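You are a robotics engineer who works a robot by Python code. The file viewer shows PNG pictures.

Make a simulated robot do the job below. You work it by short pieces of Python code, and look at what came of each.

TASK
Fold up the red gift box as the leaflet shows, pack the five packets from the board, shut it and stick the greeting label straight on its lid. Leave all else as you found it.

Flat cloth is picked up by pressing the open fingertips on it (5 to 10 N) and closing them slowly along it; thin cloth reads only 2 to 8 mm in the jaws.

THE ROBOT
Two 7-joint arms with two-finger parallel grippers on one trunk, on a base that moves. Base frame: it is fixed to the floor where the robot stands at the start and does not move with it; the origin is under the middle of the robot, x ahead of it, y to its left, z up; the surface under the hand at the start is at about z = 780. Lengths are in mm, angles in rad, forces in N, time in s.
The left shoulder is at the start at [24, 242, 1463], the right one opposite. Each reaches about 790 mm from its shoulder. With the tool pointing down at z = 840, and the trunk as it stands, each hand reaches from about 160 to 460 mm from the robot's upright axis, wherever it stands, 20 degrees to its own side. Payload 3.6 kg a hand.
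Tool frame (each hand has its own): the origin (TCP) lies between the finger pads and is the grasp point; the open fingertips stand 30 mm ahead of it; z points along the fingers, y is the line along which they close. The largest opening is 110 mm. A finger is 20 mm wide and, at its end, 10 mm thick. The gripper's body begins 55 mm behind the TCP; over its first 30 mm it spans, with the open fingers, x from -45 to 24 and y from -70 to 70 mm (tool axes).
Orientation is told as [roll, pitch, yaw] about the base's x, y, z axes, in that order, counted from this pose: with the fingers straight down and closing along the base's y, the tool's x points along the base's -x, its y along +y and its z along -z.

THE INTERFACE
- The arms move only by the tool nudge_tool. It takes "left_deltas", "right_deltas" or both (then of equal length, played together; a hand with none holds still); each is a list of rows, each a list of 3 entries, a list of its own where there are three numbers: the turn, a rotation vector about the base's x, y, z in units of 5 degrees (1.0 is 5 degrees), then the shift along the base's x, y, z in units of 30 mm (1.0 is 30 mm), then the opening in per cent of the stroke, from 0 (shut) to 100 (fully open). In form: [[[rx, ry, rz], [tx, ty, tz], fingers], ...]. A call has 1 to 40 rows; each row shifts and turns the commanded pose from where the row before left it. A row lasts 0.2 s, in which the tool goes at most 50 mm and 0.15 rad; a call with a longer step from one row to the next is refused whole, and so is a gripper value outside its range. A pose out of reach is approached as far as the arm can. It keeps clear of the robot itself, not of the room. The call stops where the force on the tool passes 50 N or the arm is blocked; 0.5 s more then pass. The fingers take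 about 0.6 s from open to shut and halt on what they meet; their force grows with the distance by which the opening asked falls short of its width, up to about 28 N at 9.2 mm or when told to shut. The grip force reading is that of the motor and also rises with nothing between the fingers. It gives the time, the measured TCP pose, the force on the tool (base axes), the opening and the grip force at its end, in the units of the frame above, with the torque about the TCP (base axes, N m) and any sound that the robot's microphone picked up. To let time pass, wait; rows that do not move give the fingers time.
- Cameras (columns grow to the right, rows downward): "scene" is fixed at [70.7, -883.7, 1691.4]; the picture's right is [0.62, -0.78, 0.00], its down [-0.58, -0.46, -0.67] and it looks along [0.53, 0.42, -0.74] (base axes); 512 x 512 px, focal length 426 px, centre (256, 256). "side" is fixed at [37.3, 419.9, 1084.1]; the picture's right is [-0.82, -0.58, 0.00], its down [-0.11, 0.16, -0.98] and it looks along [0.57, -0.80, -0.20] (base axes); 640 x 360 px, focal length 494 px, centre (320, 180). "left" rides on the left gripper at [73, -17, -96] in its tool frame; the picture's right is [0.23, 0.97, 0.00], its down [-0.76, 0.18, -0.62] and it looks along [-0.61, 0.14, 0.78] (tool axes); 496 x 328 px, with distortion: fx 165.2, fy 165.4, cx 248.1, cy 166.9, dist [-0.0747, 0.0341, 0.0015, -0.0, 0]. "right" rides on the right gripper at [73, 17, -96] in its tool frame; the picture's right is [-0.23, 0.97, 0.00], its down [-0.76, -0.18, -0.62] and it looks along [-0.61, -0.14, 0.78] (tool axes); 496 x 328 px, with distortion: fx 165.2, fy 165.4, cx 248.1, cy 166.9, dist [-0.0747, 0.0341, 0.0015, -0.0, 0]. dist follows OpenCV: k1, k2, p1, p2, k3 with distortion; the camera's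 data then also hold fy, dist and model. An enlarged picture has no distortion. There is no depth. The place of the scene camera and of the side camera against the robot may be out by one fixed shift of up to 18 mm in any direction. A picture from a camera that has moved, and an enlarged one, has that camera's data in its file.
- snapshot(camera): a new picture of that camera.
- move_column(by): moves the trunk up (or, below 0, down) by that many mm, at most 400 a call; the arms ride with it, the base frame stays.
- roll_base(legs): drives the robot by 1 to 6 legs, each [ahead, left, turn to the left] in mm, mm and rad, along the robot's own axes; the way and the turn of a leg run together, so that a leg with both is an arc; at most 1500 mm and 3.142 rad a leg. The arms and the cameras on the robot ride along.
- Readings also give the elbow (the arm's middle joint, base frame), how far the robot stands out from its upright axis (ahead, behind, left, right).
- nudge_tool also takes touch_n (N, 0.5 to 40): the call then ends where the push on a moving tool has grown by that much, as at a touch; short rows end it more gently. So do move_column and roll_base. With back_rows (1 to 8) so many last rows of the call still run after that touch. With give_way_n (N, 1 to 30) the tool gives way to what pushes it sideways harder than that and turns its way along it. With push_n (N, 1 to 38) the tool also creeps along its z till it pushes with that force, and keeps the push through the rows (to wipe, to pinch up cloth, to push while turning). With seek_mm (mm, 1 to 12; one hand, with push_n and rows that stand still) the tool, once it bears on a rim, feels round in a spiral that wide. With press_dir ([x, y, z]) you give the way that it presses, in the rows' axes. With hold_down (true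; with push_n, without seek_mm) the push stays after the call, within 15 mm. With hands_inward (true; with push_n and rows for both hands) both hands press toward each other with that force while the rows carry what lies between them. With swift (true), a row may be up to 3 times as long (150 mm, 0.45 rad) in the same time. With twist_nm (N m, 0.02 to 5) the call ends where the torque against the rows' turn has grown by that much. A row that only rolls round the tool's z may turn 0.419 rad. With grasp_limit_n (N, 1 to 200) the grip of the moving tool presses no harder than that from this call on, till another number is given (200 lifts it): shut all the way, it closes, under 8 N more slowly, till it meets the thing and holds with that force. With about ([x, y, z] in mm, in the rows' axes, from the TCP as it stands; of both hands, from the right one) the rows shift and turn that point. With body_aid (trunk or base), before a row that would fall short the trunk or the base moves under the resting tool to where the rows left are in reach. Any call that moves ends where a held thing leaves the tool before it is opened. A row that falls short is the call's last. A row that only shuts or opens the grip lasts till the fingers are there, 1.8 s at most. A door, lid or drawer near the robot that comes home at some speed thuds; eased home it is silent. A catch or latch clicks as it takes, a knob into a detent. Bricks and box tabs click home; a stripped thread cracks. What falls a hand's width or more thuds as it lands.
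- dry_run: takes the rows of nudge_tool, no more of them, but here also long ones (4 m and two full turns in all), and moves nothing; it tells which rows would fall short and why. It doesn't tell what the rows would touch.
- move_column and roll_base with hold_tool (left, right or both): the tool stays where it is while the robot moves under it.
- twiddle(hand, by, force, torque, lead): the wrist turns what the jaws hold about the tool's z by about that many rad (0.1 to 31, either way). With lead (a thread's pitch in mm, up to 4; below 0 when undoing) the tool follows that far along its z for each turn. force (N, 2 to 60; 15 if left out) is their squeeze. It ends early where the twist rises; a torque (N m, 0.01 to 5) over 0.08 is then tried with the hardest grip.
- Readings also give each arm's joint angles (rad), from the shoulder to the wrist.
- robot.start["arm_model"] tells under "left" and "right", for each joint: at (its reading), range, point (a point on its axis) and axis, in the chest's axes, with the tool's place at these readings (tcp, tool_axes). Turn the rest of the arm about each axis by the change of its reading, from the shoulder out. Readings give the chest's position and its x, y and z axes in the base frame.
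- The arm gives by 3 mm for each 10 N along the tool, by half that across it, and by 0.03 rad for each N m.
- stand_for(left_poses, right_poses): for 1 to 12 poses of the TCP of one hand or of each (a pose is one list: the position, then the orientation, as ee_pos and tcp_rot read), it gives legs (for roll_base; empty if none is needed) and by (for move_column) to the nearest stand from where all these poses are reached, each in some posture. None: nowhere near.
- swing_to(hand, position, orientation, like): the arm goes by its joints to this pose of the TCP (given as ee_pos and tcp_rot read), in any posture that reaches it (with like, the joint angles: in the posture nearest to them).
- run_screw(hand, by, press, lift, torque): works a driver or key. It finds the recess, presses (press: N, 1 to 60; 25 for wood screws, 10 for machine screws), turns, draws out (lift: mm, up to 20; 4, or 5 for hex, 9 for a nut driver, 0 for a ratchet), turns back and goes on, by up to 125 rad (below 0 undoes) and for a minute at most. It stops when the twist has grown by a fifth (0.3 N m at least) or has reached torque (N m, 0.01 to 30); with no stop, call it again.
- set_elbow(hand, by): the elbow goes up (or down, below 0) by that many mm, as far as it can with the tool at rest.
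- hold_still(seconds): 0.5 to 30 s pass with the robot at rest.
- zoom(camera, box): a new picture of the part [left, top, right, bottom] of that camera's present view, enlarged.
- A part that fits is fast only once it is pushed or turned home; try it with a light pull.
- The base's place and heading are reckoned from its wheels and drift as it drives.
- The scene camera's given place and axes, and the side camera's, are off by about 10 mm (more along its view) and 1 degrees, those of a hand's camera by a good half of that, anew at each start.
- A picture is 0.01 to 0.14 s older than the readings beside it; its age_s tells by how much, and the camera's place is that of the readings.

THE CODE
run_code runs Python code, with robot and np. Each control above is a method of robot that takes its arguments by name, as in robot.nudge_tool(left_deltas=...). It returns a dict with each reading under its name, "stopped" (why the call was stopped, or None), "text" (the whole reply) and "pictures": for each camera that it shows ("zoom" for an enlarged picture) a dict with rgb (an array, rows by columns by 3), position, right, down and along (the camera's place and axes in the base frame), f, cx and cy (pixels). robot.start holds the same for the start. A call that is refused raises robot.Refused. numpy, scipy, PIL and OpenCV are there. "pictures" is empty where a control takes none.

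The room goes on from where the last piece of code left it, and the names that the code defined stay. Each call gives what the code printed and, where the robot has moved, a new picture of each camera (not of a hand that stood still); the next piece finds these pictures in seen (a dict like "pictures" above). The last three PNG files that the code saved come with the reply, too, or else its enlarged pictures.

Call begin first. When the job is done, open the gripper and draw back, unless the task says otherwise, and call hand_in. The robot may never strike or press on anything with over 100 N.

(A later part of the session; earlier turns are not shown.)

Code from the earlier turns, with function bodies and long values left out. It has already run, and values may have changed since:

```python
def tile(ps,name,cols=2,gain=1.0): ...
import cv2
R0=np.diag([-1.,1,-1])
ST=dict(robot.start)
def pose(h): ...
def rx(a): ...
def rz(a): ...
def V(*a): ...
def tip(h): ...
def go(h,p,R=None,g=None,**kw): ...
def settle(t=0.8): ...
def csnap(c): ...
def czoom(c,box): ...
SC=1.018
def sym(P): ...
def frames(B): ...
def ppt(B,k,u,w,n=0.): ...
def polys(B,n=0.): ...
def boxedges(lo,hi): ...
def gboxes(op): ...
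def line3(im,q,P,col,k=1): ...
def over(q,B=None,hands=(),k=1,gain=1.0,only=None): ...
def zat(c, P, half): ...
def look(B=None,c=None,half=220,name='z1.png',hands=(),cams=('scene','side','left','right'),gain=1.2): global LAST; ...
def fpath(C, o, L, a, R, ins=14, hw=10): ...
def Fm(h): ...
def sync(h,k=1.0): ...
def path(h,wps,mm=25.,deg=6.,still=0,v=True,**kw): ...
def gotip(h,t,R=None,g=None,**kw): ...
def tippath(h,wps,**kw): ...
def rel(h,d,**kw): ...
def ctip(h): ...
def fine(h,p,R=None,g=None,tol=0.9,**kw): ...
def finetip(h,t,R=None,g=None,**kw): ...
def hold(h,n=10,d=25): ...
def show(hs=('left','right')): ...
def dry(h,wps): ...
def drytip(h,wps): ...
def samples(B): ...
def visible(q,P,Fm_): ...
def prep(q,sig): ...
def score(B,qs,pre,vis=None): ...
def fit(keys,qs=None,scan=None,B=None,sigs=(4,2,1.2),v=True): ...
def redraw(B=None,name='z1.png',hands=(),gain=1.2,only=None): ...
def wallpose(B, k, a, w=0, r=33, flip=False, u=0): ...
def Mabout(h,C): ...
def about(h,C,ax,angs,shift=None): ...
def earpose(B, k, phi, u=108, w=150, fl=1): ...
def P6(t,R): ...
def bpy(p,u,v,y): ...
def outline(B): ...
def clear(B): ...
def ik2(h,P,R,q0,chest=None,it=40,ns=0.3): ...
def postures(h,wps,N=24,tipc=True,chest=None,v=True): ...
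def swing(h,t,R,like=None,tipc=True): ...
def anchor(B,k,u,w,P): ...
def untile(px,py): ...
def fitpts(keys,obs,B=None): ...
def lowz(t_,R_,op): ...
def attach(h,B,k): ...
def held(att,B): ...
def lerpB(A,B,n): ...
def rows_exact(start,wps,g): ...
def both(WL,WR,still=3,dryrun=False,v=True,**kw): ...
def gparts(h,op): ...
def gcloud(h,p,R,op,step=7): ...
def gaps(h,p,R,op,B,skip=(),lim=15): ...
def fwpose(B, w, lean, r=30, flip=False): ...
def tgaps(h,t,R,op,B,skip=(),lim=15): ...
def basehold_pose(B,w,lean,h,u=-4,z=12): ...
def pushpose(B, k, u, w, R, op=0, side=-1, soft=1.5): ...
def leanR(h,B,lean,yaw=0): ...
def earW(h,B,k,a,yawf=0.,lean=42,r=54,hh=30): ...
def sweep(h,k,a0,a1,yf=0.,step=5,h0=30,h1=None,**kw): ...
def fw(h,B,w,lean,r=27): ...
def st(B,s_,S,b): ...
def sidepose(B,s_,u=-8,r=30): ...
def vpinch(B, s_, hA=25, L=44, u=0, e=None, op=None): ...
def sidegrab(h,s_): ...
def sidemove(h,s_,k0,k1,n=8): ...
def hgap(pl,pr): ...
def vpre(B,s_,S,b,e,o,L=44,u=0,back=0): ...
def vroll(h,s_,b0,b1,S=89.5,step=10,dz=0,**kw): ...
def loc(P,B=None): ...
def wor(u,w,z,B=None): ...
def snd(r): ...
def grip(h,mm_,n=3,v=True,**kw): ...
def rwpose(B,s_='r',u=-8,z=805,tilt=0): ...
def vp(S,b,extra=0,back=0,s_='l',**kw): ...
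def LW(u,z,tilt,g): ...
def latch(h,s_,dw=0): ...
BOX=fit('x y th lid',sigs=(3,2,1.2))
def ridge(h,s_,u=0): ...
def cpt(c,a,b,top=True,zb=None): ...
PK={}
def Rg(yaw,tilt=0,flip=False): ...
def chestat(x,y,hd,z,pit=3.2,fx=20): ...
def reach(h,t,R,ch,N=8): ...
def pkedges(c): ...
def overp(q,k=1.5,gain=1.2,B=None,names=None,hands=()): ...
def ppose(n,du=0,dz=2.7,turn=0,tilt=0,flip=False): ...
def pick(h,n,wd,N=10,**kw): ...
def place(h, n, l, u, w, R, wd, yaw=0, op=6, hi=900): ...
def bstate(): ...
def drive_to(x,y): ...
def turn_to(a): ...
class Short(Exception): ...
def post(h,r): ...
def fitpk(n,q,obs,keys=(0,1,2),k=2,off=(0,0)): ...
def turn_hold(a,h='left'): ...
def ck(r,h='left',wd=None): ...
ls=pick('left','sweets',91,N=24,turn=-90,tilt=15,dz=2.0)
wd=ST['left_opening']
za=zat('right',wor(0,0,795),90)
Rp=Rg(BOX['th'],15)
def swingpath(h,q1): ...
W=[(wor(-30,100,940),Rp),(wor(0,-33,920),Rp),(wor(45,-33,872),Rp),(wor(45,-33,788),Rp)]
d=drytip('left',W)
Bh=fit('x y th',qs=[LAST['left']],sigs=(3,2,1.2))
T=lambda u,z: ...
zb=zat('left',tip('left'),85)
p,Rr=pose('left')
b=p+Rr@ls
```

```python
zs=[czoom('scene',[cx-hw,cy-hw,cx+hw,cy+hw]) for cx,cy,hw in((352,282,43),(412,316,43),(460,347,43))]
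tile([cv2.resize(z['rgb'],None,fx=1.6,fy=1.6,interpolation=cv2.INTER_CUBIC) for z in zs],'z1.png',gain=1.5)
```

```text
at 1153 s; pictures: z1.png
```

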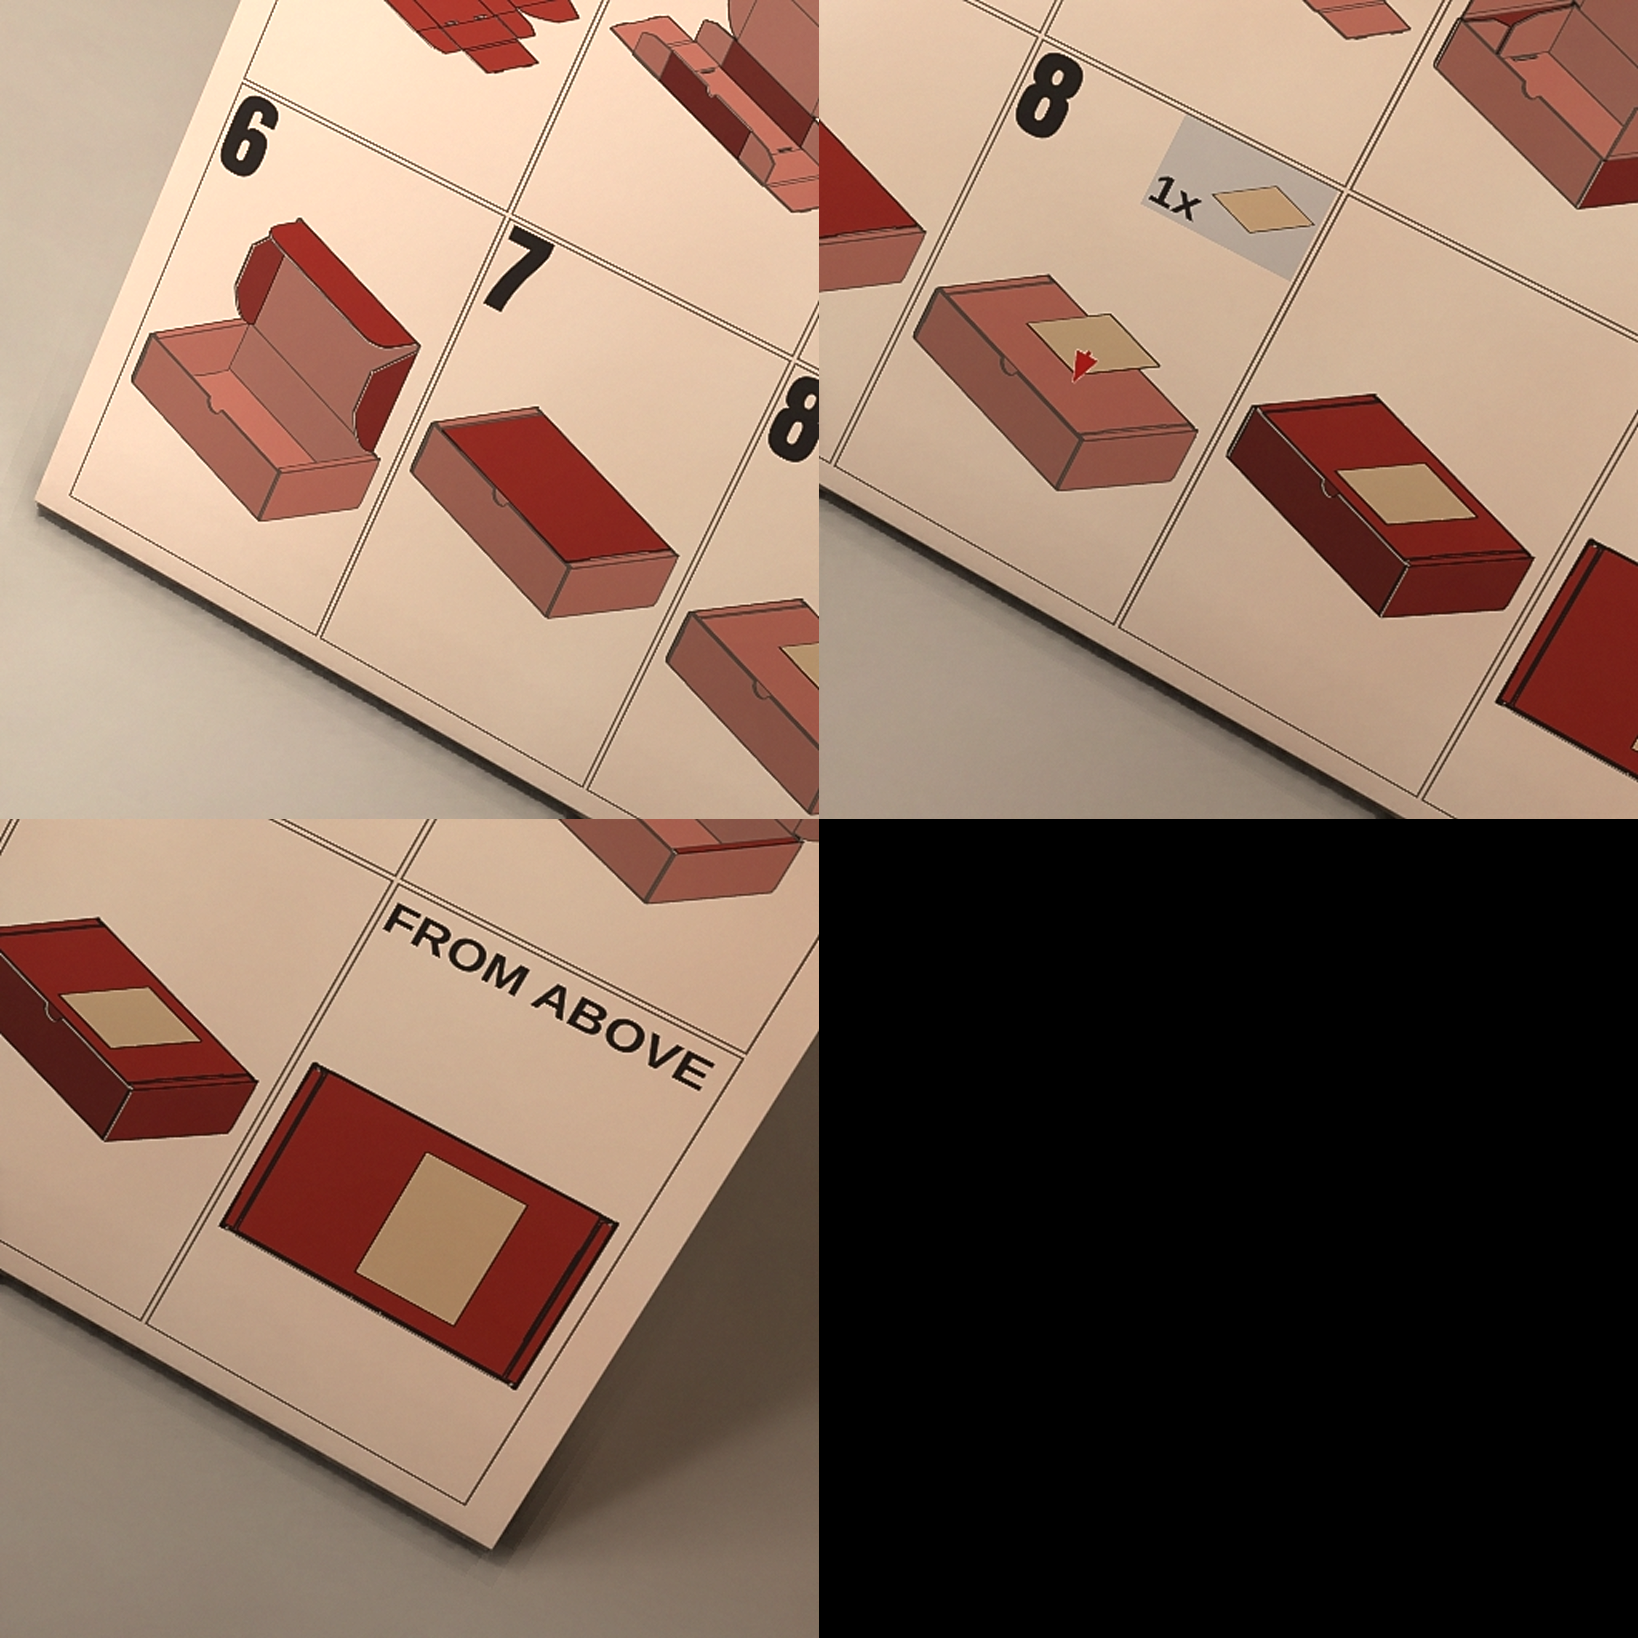

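```python
H=cv2.getPerspectiveTransform(np.float32([(315,1062),(619,1223),(515,1389),(219,1225)]),np.float32([(80,116.5),(80,-116.5),(-80,-116.5),(-80,116.5)]))
Lq=cv2.perspectiveTransform(np.float32([[(427,1152),(526,1205),(454,1325),(355,1271)]]),H)[0];print(Lq,Lq.mean(0))
BOX.update(x=436.2,y=-306.5,th=-1.8,lid=1.0)
def flappose(B,s_,a,r=30,s=93,al=45):
    sg=1 if s_=='l' else -1;R,t=frames({**B,'f'+s_:a})['f'+s_]
    rad=R@V(0,sg,0);up=R@V(1,0,0);a_=np.radians(al)
    z=-(rad*np.sin(a_)+up*np.cos(a_));x=rad*np.cos(a_)-up*np.sin(a_)
    return R@V(143.8*SC+s,sg*(101.2*SC+r),0)+t,np.stack([x,np.cross(z,x),z],1)
def ridgepose(B,s_,u=-15,lean=25,dz=0,w=116.5):
    sg=1 if s_=='l' else -1;Rb=rz(B['th']);R=Rb@rx(-sg*lean)@rz(-90*sg)@R0
    return wor(u,sg*w,851.6+dz,B),R
for h,s_ in(('left','l'),('right','r')):
    print(h,rz(BOX['th']).T@ridgepose(BOX,s_)[1])
    for a in(0,45,90,130): print(a,flappose(BOX,s_,a)[0],tgaps(h,*flappose(BOX,s_,a),3.2,{**BOX,'f'+s_:a},skip=('f'+s_,),lim=20))
    print('hold',tgaps(h,*ridgepose(BOX,s_),0,BOX,skip=('S'+s_,'m'+s_,'I'+s_,'eF'+s_,'eB'+s_),lim=30))
    sols=postures(h,[flappose(BOX,s_,a) for a in(0,45,90,130)])
    sols=postures(h,[ridgepose(BOX,s_)])
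```

```text
[[ 57.7  18. ]
 [ 57.5 -57.9]
 [-57.9 -59. ]
 [-58.3  18. ]] [ -0.3 -20.2]
left [[-0.   1.   0. ]
 [ 0.9  0.  -0.4]
 [-0.4 -0.  -0.9]]
0 [ 516.1 -175.9  943.7] []
45 [ 494.6 -184.   943.3] []
90 [ 485.2 -205.   943.2] []
130 [ 491.6 -224.5  943.3] [(9, 'f2', 'lid'), (15, 'body', 'T'), (17, 'f1', 'lid')]
hold [(27, 'body', 'fl')]
0.19 [0.75, 0.46, -0.66, 1.17, 1.96, -1.61, -0.88] -> [0.32, -0.21, -0.63, 1.53, -0.14, -1.95, 1.83] err 0.0 elbow [ 240.1   57.5 1119.1] 1019
-4.6 [1.64, 0.43, -2.56, 1.17, -2.71, -0.85, -1.88] -> [1.63, -0.12, -2.39, 1.53, -2.6, 1.64, -1.04] err 0.46 elbow [ 329.6   49.5 1307.4] 1223
-6.69 [0.72, -0.24, 0.59, 1.17, 2.38, 2.51, 0.3] -> [0.2, -0.4, -0.42, 1.53, 1.63, 1.7, 3.0] err 0.669 elbow [ 248.3 -124.9 1099.7] 1023
-22.8 [0.86, 0.55, -0.93, 1.17, -1.86, 1.42, 1.38] -> [-0.02, 0.22, -0.61, 2.51, -2.86, 1.76, 3.0] err 2.28 elbow [ 250.5   79.5 1145.5] 1016
-22.8 [1.18, 0.64, -1.56, 1.17, -1.24, 1.08, 1.37] -> [-0.02, 0.22, -0.61, 2.51, -2.86, 1.76, 3.0] err 2.28 elbow [ 279.3   99.2 1210.7] 1016
1.0 [0.76, 0.61, -1.18, 1.51, 1.59, -1.27, -0.55] -> [0.76, 0.61, -1.18, 1.51, 1.59, -1.27, -0.55] err 0.0 elbow [ 221.8   92.5 1126.1] 1126
0.87 [1.09, 0.65, -1.7, 1.51, 1.73, -0.92, -0.58] -> [1.09, 0.65, -1.7, 1.51, 1.73, -0.92, -0.58] err 0.0 elbow [ 265.6  100.7 1187.2] 1187
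0.74 [0.88, 0.64, -1.38, 1.51, -2.12, 1.13, 1.97] -> [0.88, 0.64, -1.38, 1.51, -2.12, 1.13, 1.97] err 0.0 elbow [ 238.6   99.3 1149.1] 1149
0.65 [0.36, 0.25, -0.41, 1.51, 1.35, -1.87, -0.61] -> [0.36, 0.25, -0.41, 1.51, 1.35, -1.87, -0.61] err 0.0 elbow [ 155.4    1.  1042.1] 1042
0.57 [1.28, 0.61, -1.99, 1.51, -1.67, 0.72, 2.13] -> [1.28, 0.61, -1.99, 1.51, -1.67, 0.72, 2.13] err 0.0 elbow [ 290.    91.2 1222.9] 1223
right [[-0.  -1.  -0. ]
 [-0.9  0.   0.4]
 [-0.4  0.  -0.9]]
0 [ 507.7 -441.8  943.7] []
45 [ 486.8 -432.4  943.3] []
90 [ 478.7 -410.9  943.2] []
130 [ 486.3 -391.9  943.3] [(9, 'f1', 'lid'), (15, 'body', 'T'), (17, 'f2', 'lid')]
hold [(27, 'body', 'fr')]
0.15 [0.61, 0.42, -0.45, 1.29, 1.83, -1.7, -0.77] -> [0.3, -0.25, -0.6, 1.51, -0.18, -1.98, 1.87] err 0.0 elbow [ 218.3 -662.8 1093.4] 1014
-7.04 [0.66, -0.26, 0.58, 1.29, 2.39, 2.54, 0.33] -> [0.25, -0.34, -0.49, 1.51, 1.61, 1.85, 3.0] err 0.704 elbow [ 234.2 -483.4 1087.7] 1021
-23.27 [0.76, 0.59, -0.82, 1.29, -1.94, 1.4, 1.48] -> [-0.05, 0.19, -0.6, 2.51, -2.86, 1.77, 3.0] err 2.327 elbow [ 232.7 -703.3 1131.4] 1015
-23.27 [1.16, 0.72, -1.55, 1.29, -1.27, 0.98, 1.5] -> [-0.05, 0.19, -0.6, 2.51, -2.86, 1.77, 3.0] err 2.327 elbow [ 269. -731. 1211.] 1015
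0.94 [0.55, 0.55, -0.89, 1.58, 1.47, -1.44, -0.46] -> [0.55, 0.55, -0.89, 1.58, 1.47, -1.44, -0.46] err 0.0 elbow [ 189.1 -692.6 1089.4] 1089
0.64 [0.3, 0.24, -0.38, 1.58, 1.31, -1.86, -0.55] -> [0.3, 0.24, -0.38, 1.58, 1.31, -1.86, -0.55] err 0.0 elbow [ 142.8 -613.5 1036.1] 1036
0.62 [0.78, 0.66, -1.26, 1.58, -2.24, 1.18, 2.05] -> [0.78, 0.66, -1.26, 1.58, -2.24, 1.18, 2.05] err 0.0 elbow [ 223.7 -716.6 1133.7] 1134
0.13 [0.25, -0.27, 0.19, 1.58, 2.49, 2.22, 0.71] -> [0.25, -0.27, 0.19, 1.58, 2.49, 2.22, 0.71] err 0.0 elbow [ 129.1 -470.6 1035.1] 1035
at 1153 s; pictures: none, as the robot has not moved
```

```python
t0,Rf0=flappose(BOX,'l',0)
WL=[(V(390,-170,990),Rg(-20),30),(V(420,-70,1010),Rf0),(t0-95*Rf0[:,2],Rf0),(t0-55*Rf0[:,2],Rf0)]
d=drytip('left',WL+[flappose(BOX,'l',a) for a in(0,30,60,90,110,130)]);print(d)
tr,Rr_=ridgepose(BOX,'r',dz=8);WR=[(tr+[-20,-40,80],Rr_,0),(tr,Rr_)];d2=drytip('right',WR);print(d2)
assert 'every' in d and 'every' in d2
tippath('left',WL,still=2);print(ST['left_joint angles'])
tippath('right',WR,still=2,v=False);finetip('right',tr,Rr_);hold('right',14,d=16)
look(BOX,half=190,c=wor(40,40,900),hands=['left','right']);Bh=fit('x y th lid fl',qs=[LAST['left']],sigs=(3,2,1.2));Bs=fit('x y th lid fl fr T',sigs=(3,2,1.2));redraw(Bs,hands=['left','right'])
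```

```text
every row is in reach
every row is in reach
L tip [ 516.8 -135.8  983.2] rpy [  1.2 -45.  -92.9] F [ 0.3 -0.1 -0.8] M [0.0, -0.01, 0.03] op 32.6 g 0.0 
[0.665, 0.342, -0.225, 1.25, 1.911, -2.077, -0.672]
R tip [ 417.8 -422.8  848.7] rpy [  0.1 -25.5  88.3] F [-1.4 -1.  14.4] M [0.19, 0.04, 0.05] op 0.0 g 19.4 
{'x': 436.7, 'y': -308.5, 'th': -0.3, 'lid': 2.5, 'fl': 0.9} 430
{'x': 438.3, 'y': -306.5, 'th': -0.8, 'lid': 0.3, 'fl': -0.9, 'fr': -0.9, 'T': -1.4} 1174
at 1170 s; pictures: scene, right, left, side, z1.png
```

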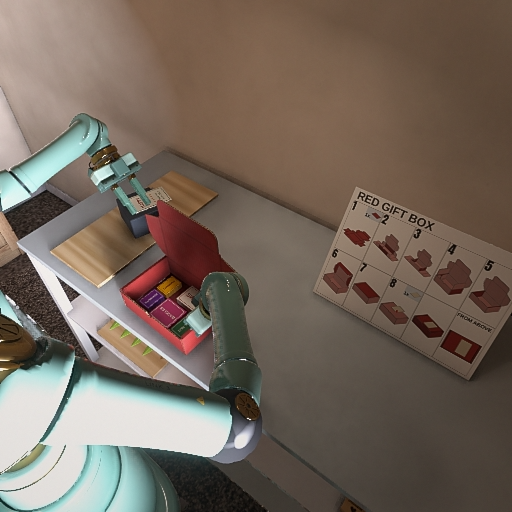

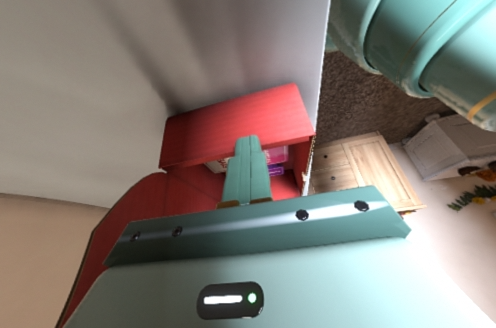

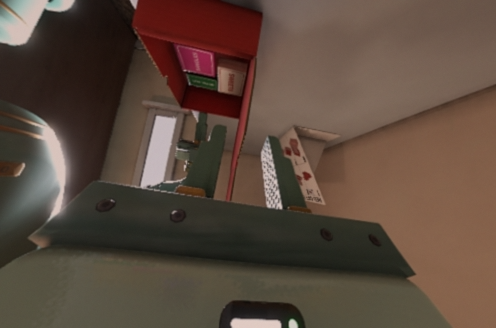

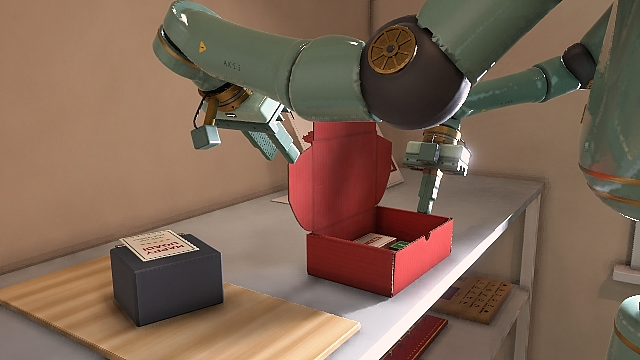

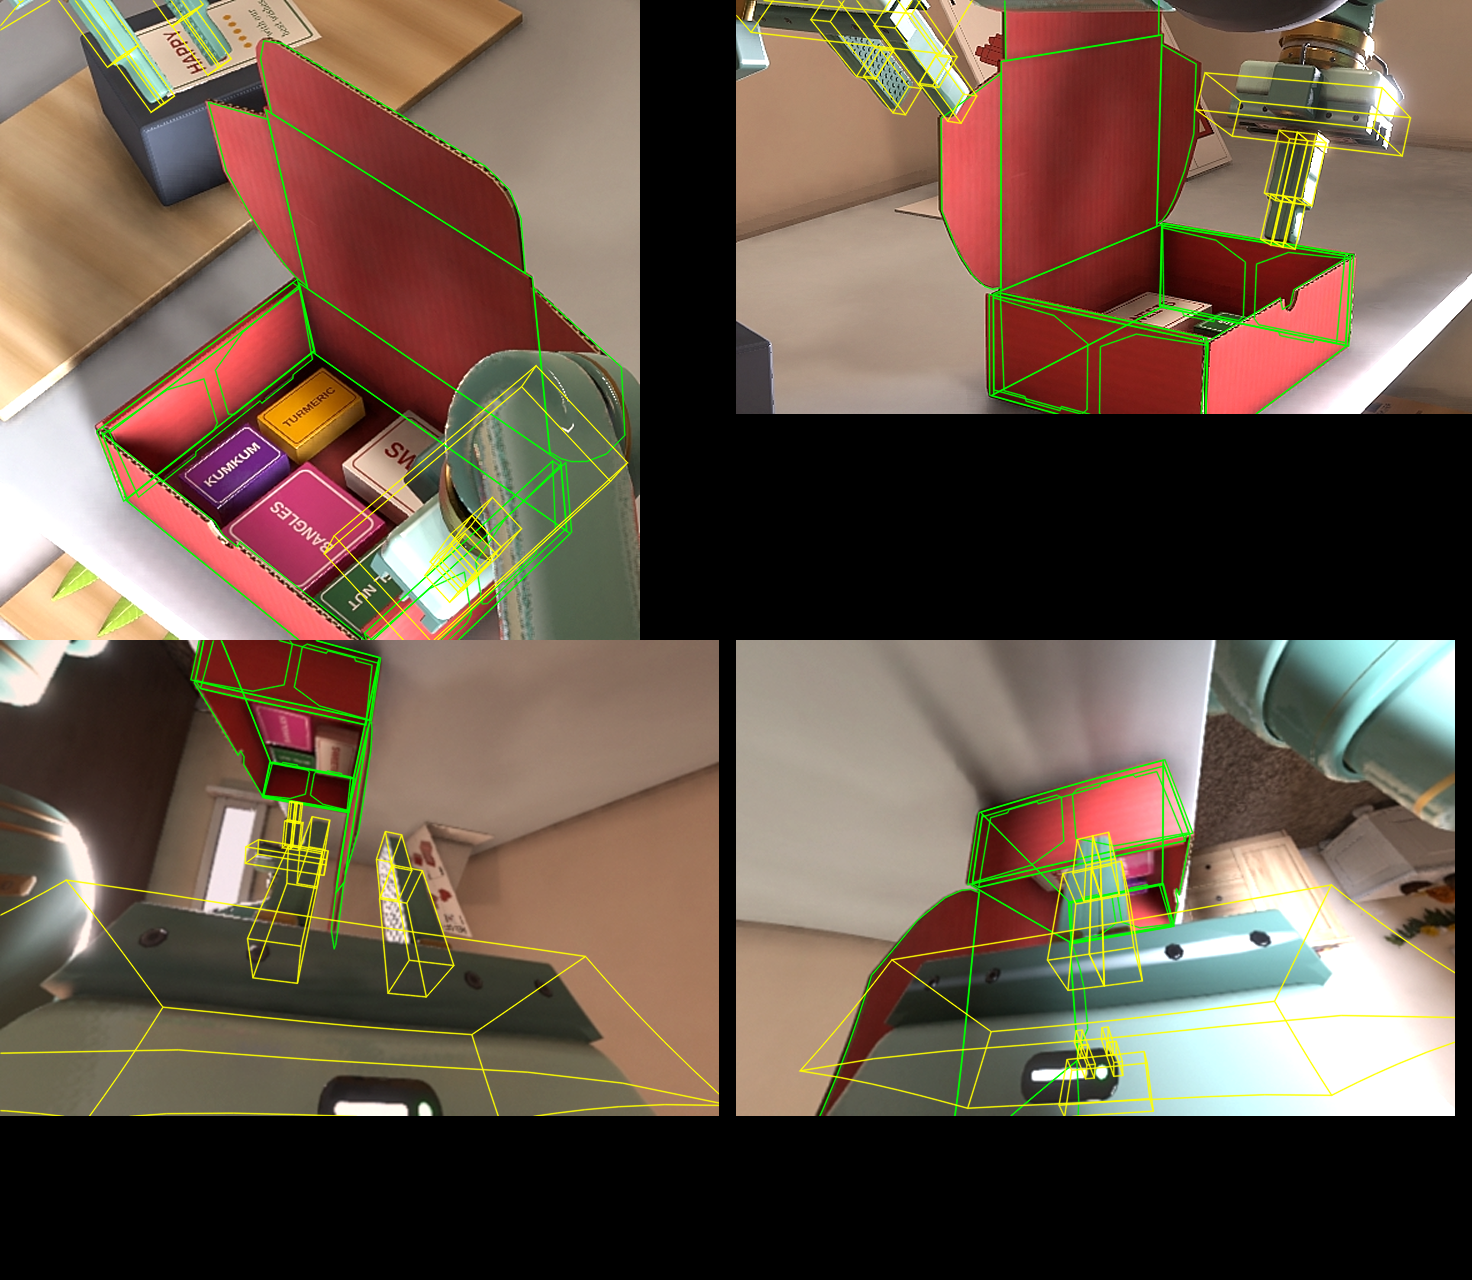

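```python
BOX.update(x=437.5,y=-307.5,th=-0.8,lid=0.8,fl=0)
t0,Rf0=flappose(BOX,'l',0)
gotip('left',t0-50*Rf0[:,2],Rf0,v=False);finetip('left',t0,Rf0,mm=10);show('left')
qa=csnap('left');qb=zat('left',ppt(BOX,'fl',205,150),50)
tile([over(qa,BOX,k=2,gain=1.8),over(qb,BOX,k=2,gain=1.8,only=['fl','lid'],hands=['left'])],'z1.png')
```

```text
L tip [ 515.6 -174.9  944.6] rpy [  0.8 -45.2 -90.9] F [ 1.3  0.1 -0.2] M [-0.01, 0.01, 0.01] op 32.6 g 0.1
at 1175 s; pictures: scene, left, side, z1.png
```

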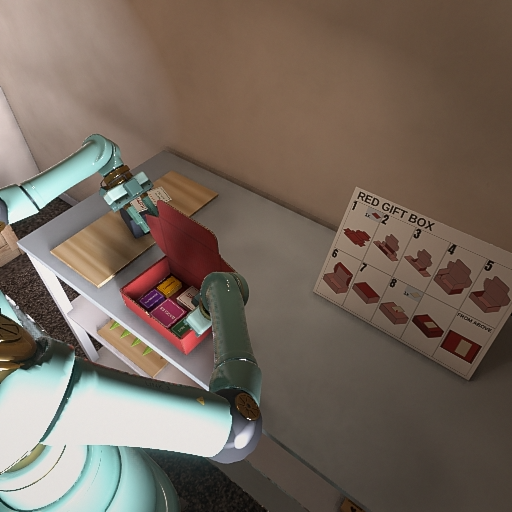

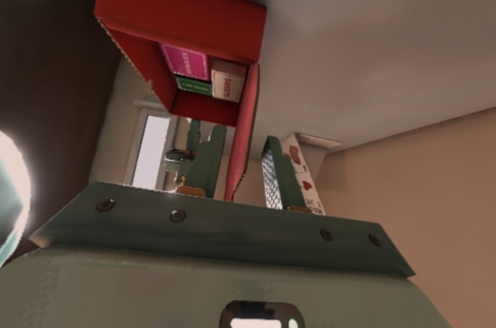

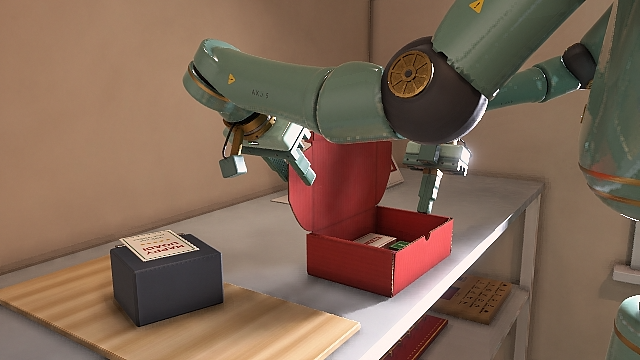

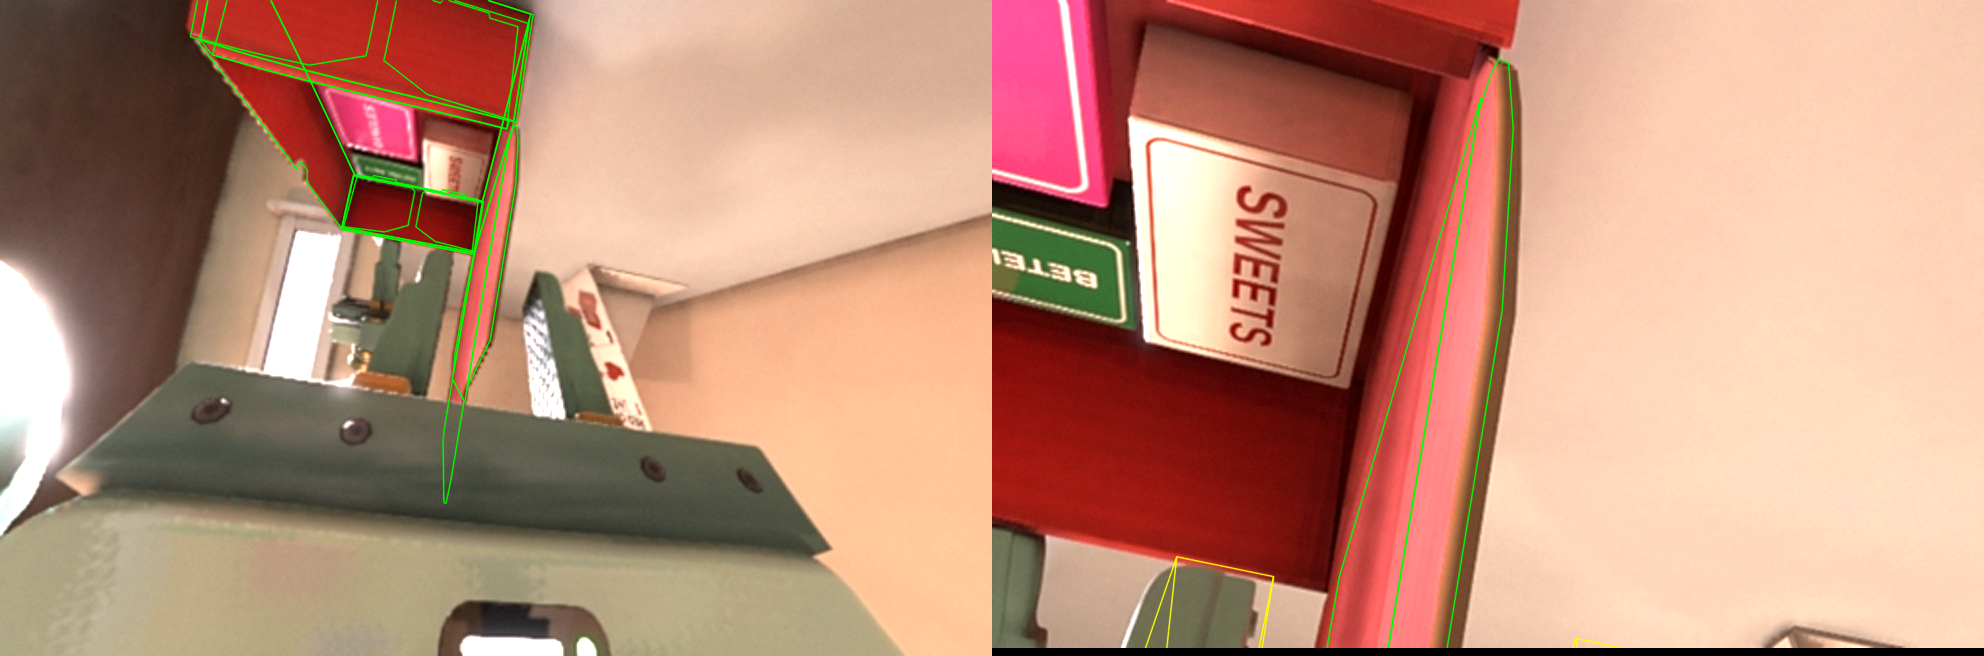

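```python
def pinch(h):
    for g in (20,10,5): grip(h,g,n=2,v=False)
    grip(h,0,n=4,grasp_limit_n=200)
def flapto(h,s_,a1,step=5,v=True):
    a0=BOX['f'+s_];n=max(1,int(round(abs(a1-a0)/step)))
    r=tippath(h,[flappose(BOX,s_,a) for a in np.linspace(a0,a1,n+1)[1:]],still=4,v=False);BOX['f'+s_]=a1
    C=ppt(BOX,'lid',235,(1 if s_=='l' else -1)*101.2);F=Fm(h);M=np.array(ST[h+'_moment'])+np.cross((pose(h)[0]-C)/1000,F)
    if v: print(a1,'F',F,'M@crease',M.round(3).tolist(),'op',ST[h+'_opening'],'other',Fm('left' if h=='right' else 'right'),r['stopped'])
    return np.linalg.norm(F)<10 and not r['stopped']
pinch('left')
for a in (15,35,60,90,110,128):
    if not flapto('left','l',a): break
look(BOX,half=190,c=wor(40,40,900));print(ST['left_joint angles'],ST['left_elbow'])
```

```text
L tip [ 515.8 -175.7  944.4] rpy [  0.5 -44.9 -90.9] F [-0.7 -0.7 -0.4] M [-0.01, 0.08, 0.01] op 2.2 g 27.9 
15 F [-1.1 -2.7  3.1] M@crease [0.139, 0.137, -0.057] op 2.2 other [-0.3 -0.2 13.9] None
35 F [-1.4 -0.9  3.7] M@crease [0.242, 0.035, -0.08] op 2.2 other [-1.4 -0.6 13.5] None
60 F [ 0.4 -1.  -0.2] M@crease [-0.055, -0.031, -0.096] op 2.2 other [-2.  -1.6 14.2] None
90 F [-0.6  0.5  3.1] M@crease [0.026, 0.093, -0.036] op 2.2 other [-0.5 -0.7 14.2] None
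110 F [-0.7  1.2  2.4] M@crease [-0.054, 0.046, -0.072] op 2.2 other [-0.7 -0.7 12.9] None
128 F [-0.4  1.2  2.6] M@crease [-0.144, 0.054, -0.074] op 2.2 other [-0.7 -1.2 13.8] None
[0.365, -0.133, -0.724, 1.552, 0.014, -2.042, 1.936] [152.6, -127.1, 1039.4]
at 1192 s; pictures: scene, left, side, z1.png
```

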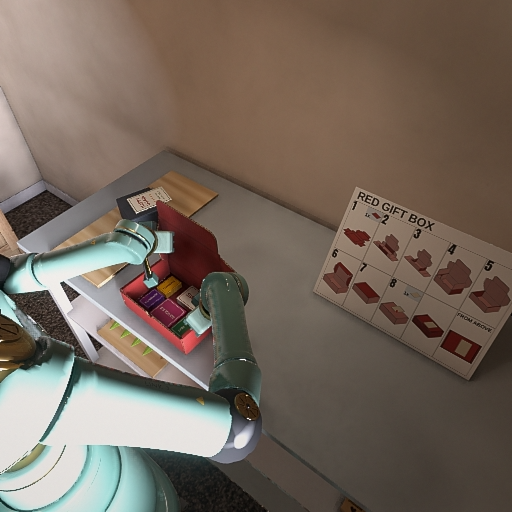

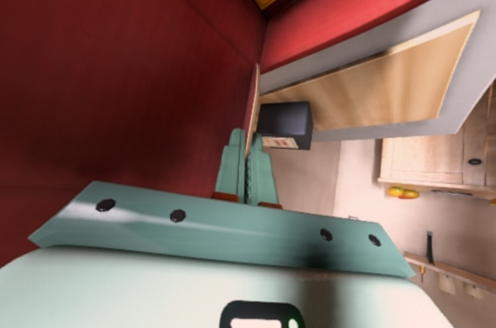

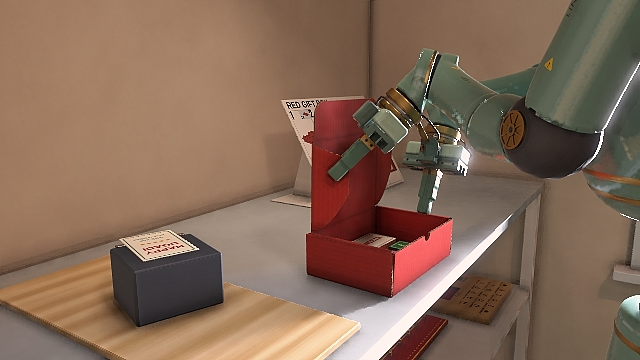

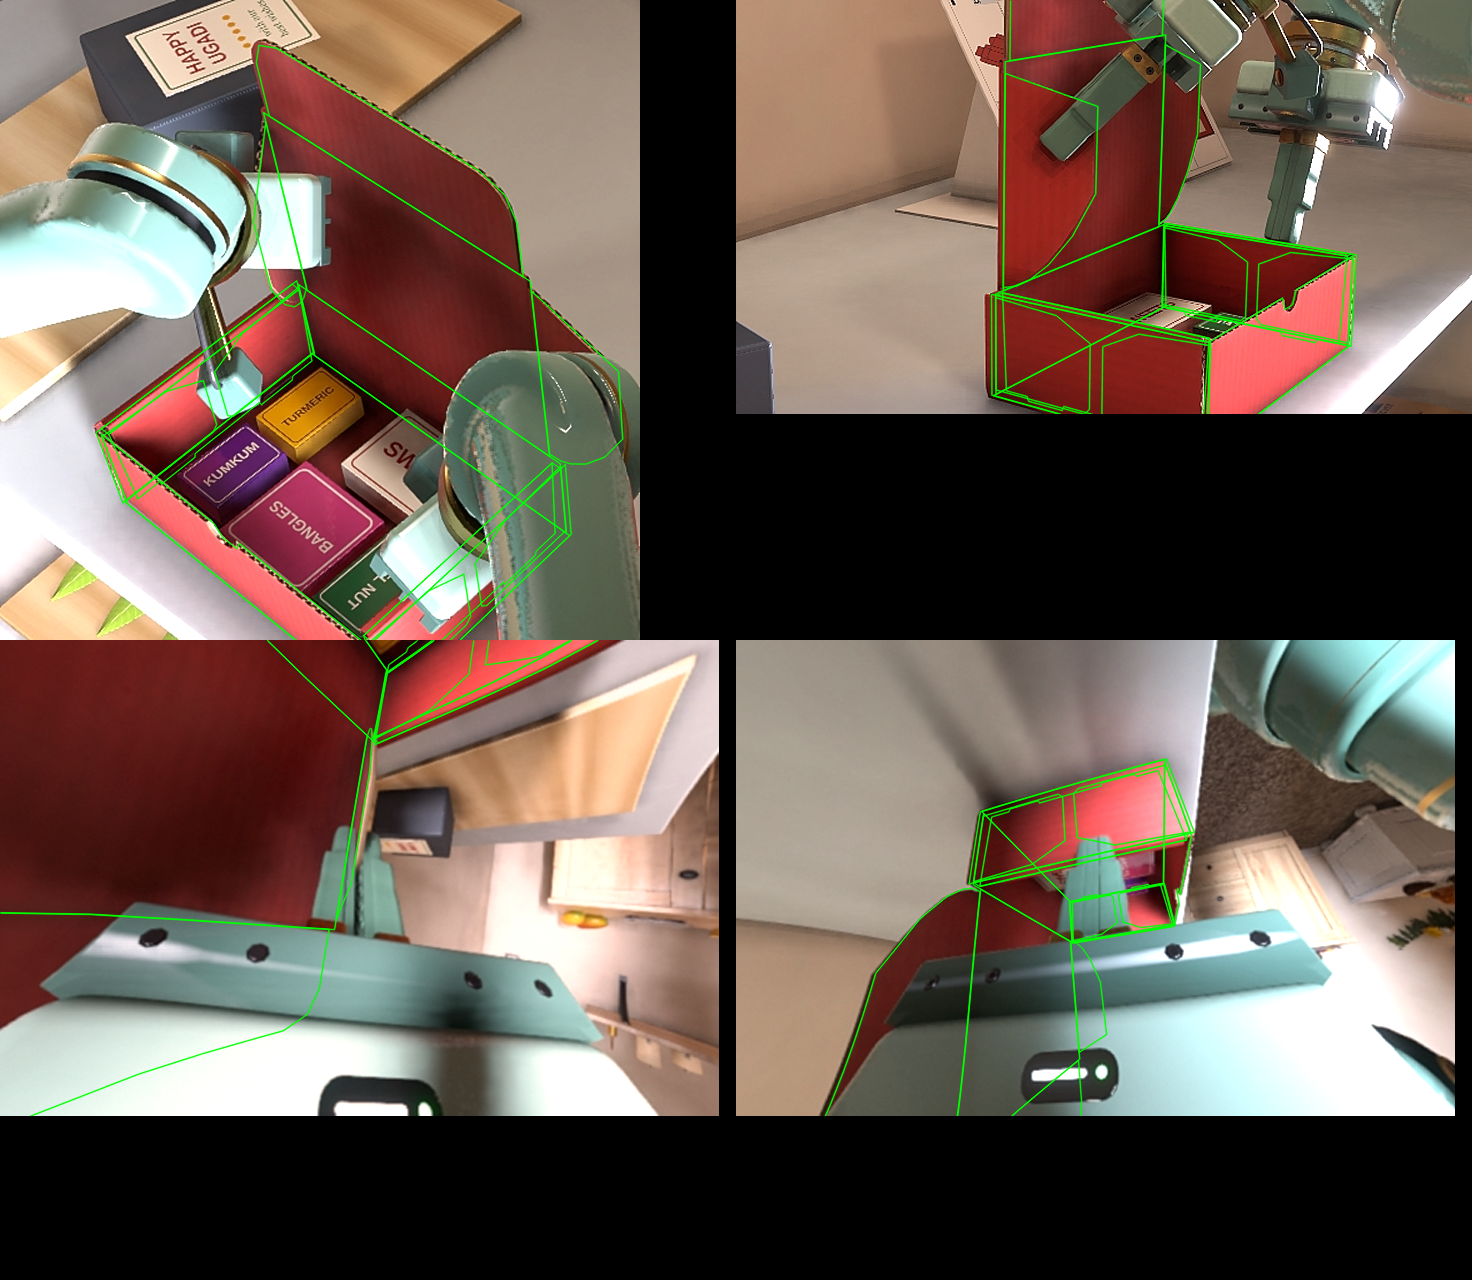

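```python
flapto('left','l',110);flapto('left','l',94)
for g in (8,18,34): grip('left',g,n=2,v=False)
settle(1.5)
look(BOX,half=190,c=wor(40,40,900));Bs=fit('fl lid',scan={'fl':(70,110)},sigs=(3,2,1.2));Bh=fit('fl',qs=[LAST['left']],B=Bs,sigs=(2,1.2))
qb=zat('left',ppt(Bs,'fl',205,150),50)
tile([over(LAST['left'],Bs,k=2,gain=1.8),over(qb,Bs,k=2,gain=1.8,only=['fl','lid'],hands=['left']),over(LAST['scene'],Bs,k=1.3),over(LAST['side'],Bs,k=1.5)],'z1.png')
```

```text
110 F [-1.6 -0.4  2.7] M@crease [-0.027, 0.119, -0.037] op 2.2 other [-0.2 -0.6 13.6] None
94 F [-1.9  0.   2.4] M@crease [0.024, 0.087, -0.034] op 2.2 other [ 0.2 -0.6 13.2] None
{'fl': 84.4, 'lid': 0.1} 727
{'fl': 84.4} 88
at 1199 s; pictures: scene, left, side, z1.png
```

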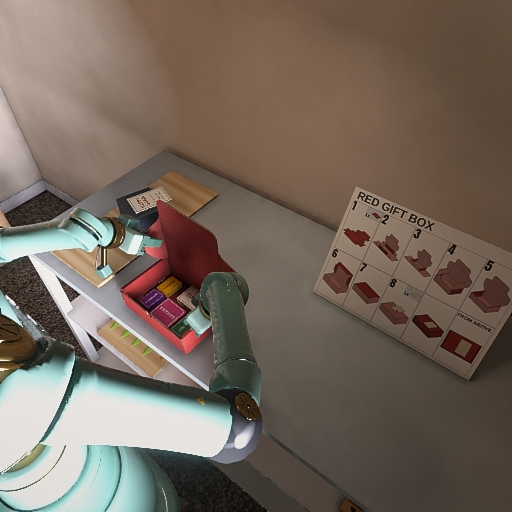

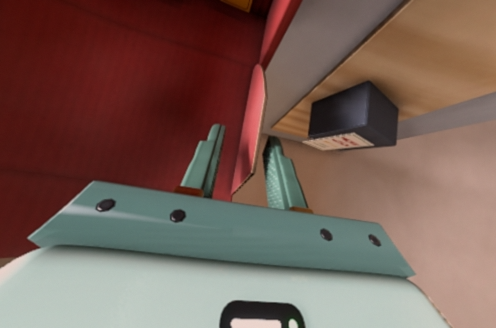

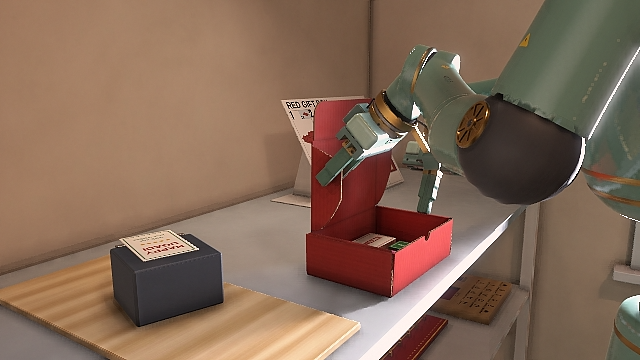

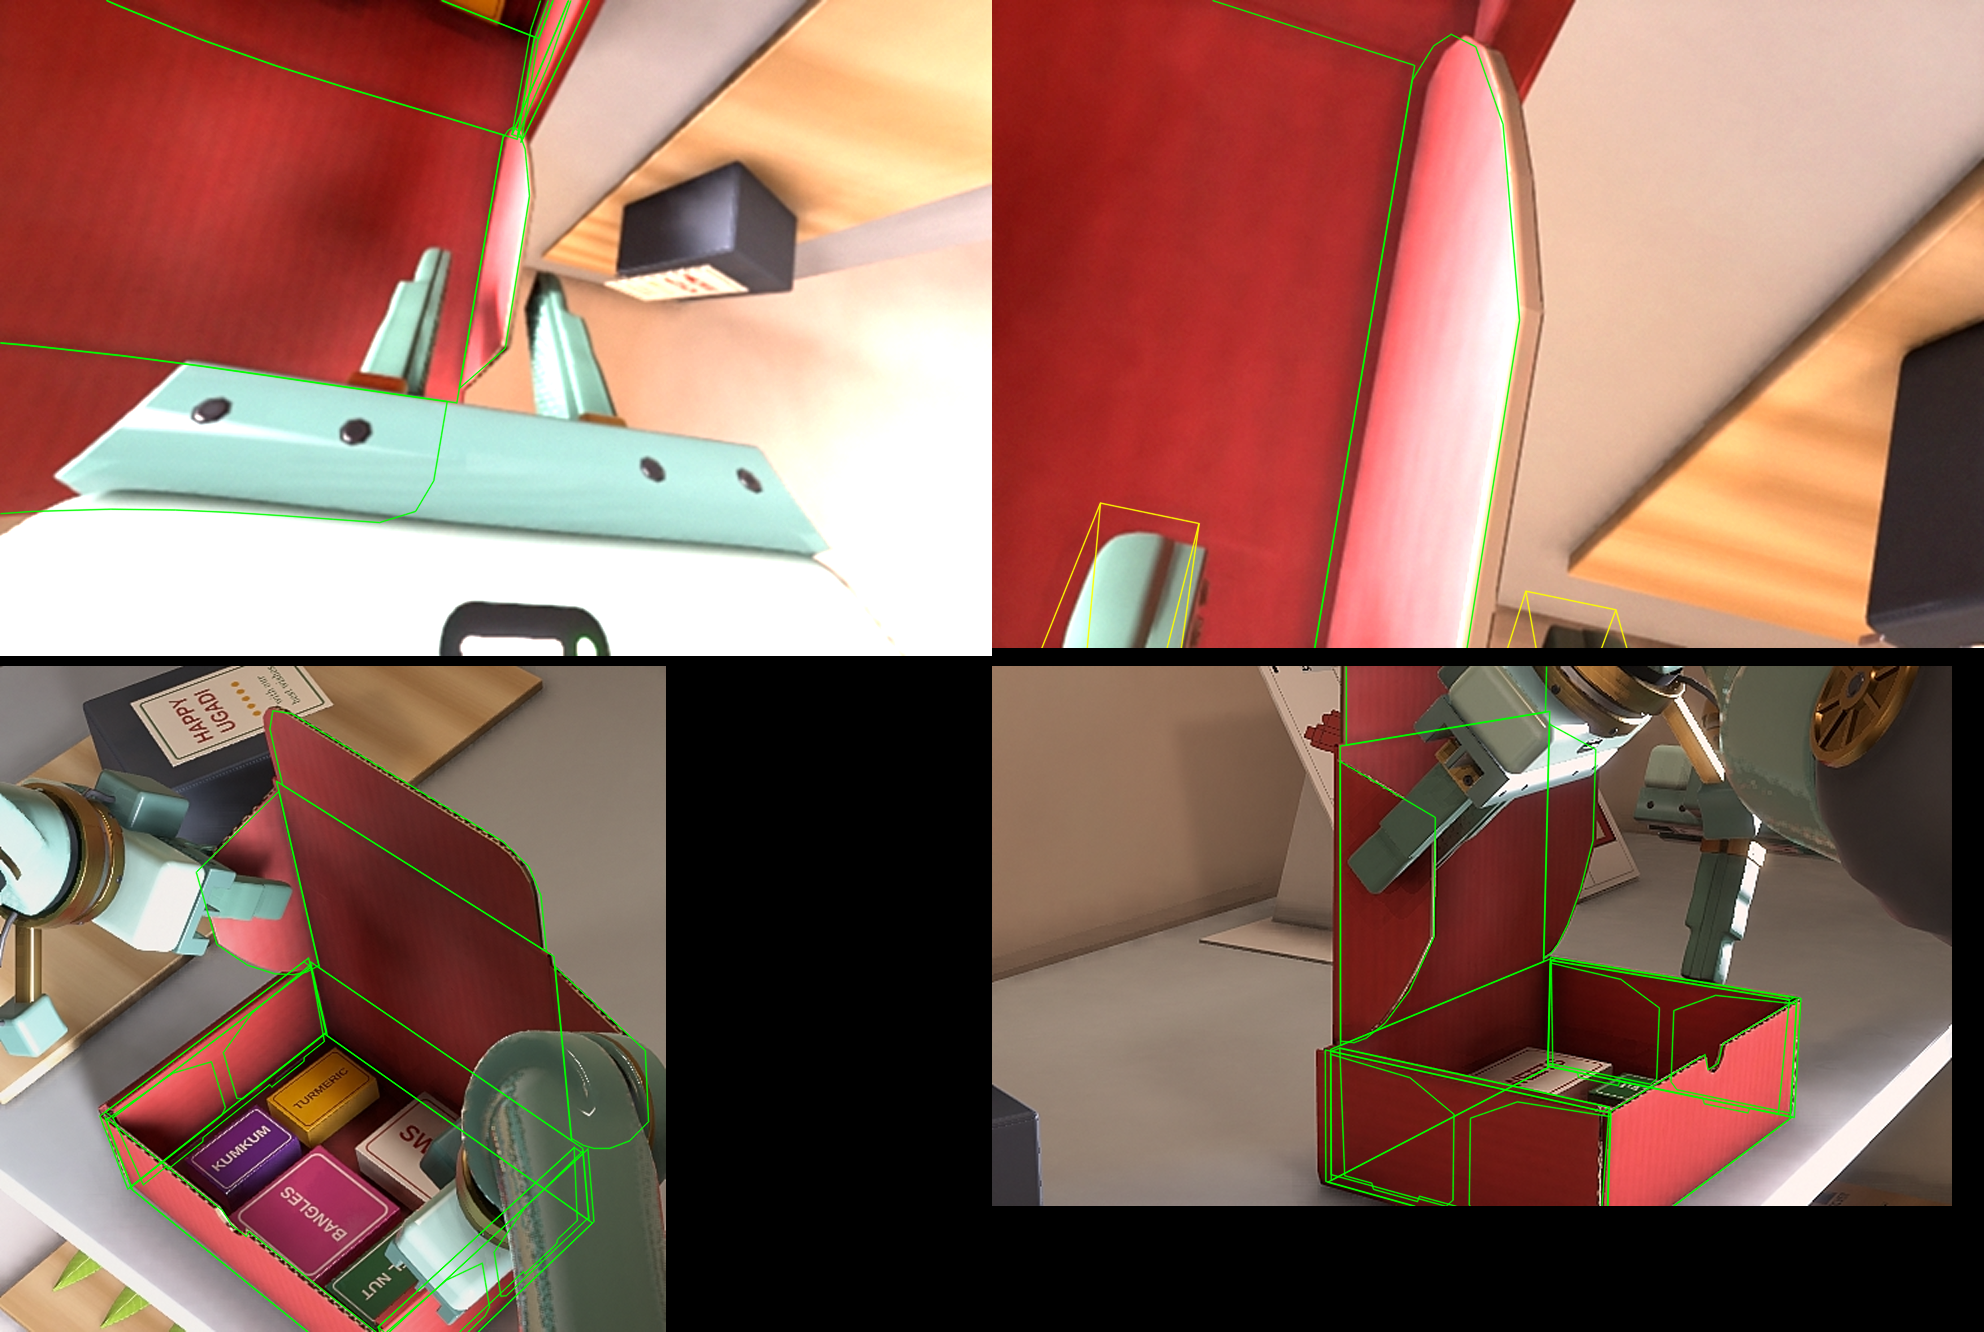

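```python
for al,r_ in((45,30),(50,33),(55,33)):
    print(al,tgaps('left',*flappose(BOX,'l',137,r=r_,al=al),3.2,{**BOX,'fl':137},skip=('fl',),lim=20),drytip('left',[flappose(BOX,'l',a,r=r_,al=al) for a in(88,110,125,137)])[:100])
FK_=dict(r=33,al=50)
def flapto(h,s_,a1,step=5,v=True):
    a0=BOX['f'+s_];n=max(1,int(round(abs(a1-a0)/step)))
    r=tippath(h,[flappose(BOX,s_,a,**FK_) for a in np.linspace(a0,a1,n+1)[1:]],still=4,v=False);BOX['f'+s_]=a1
    C=ppt(BOX,'lid',235,(1 if s_=='l' else -1)*101.2);F=Fm(h);M=np.array(ST[h+'_moment'])+np.cross((pose(h)[0]-C)/1000,F)
    if v: print(a1,'F',F,'M@crease',M.round(3).tolist(),'op',ST[h+'_opening'],'other',Fm('left' if h=='right' else 'right'),r['stopped'])
    return np.linalg.norm(F)<10 and not r['stopped']
BOX.update(fl=88,y=-306.7,th=-1.2)
finetip('left',*flappose(BOX,'l',88,**FK_));pinch('left')
for a in (115,128,136):
    if not flapto('left','l',a): break
settle(1.0)
flapto('left','l',94)
for g in (8,18,34): grip('left',g,n=2,v=False)
settle(1.5)
look(BOX,half=190,c=wor(40,40,900));Bs=fit('fl lid',scan={'fl':(70,110)},sigs=(3,2,1.2));Bh=fit('fl',qs=[LAST['left']],B=Bs,sigs=(2,1.2))
qb=zat('left',ppt(Bs,'fl',205,150),50)
tile([over(LAST['left'],Bs,k=2,gain=1.5),over(qb,Bs,k=2,gain=1.3,only=['fl','lid','Il','ml'],hands=['left'])],'z1.png')
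```

```text
45 [(3, 'body', 'T'), (6, 'f2', 'lid'), (13, 'body', 'lid'), (15, 'f1', 'lid'), (18, 'g2', 'lid')] every row is in reach
50 [(8, 'f2', 'lid'), (9, 'body', 'T'), (16, 'body', 'lid'), (18, 'f1', 'lid')] every row is in reach
55 [(9, 'f2', 'lid'), (14, 'body', 'T'), (17, 'body', 'lid'), (18, 'f1', 'lid')] every row is in reach
L tip [ 483.1 -204.   942.3] rpy [ -0.3 -50.6  -3.3] F [0.8 0.5 0.6] M [0.01, -0.05, 0.0] op 2.3 g 28.7 
115 F [-1.2  3.   2. ] M@crease [-0.099, 0.013, -0.123] op 2.3 other [-1.  -1.5 13. ] None
128 F [-0.8  2.9 -0.4] M@crease [-0.072, -0.024, -0.122] op 2.3 other [-0.7 -0.7 13.9] None
136 F [-1.8  3.8  1.3] M@crease [-0.172, 0.037, -0.198] op 2.3 other [-0.9 -1.7 13.7] None
94 F [0.5 1.5 0.1] M@crease [0.041, -0.035, -0.002] op 2.3 other [-1.2 -1.1 12.8] None
{'fl': 97.9, 'lid': 0.4} 684
{'fl': 98.2} 86
at 1219 s; pictures: scene, left, side, z1.png
```

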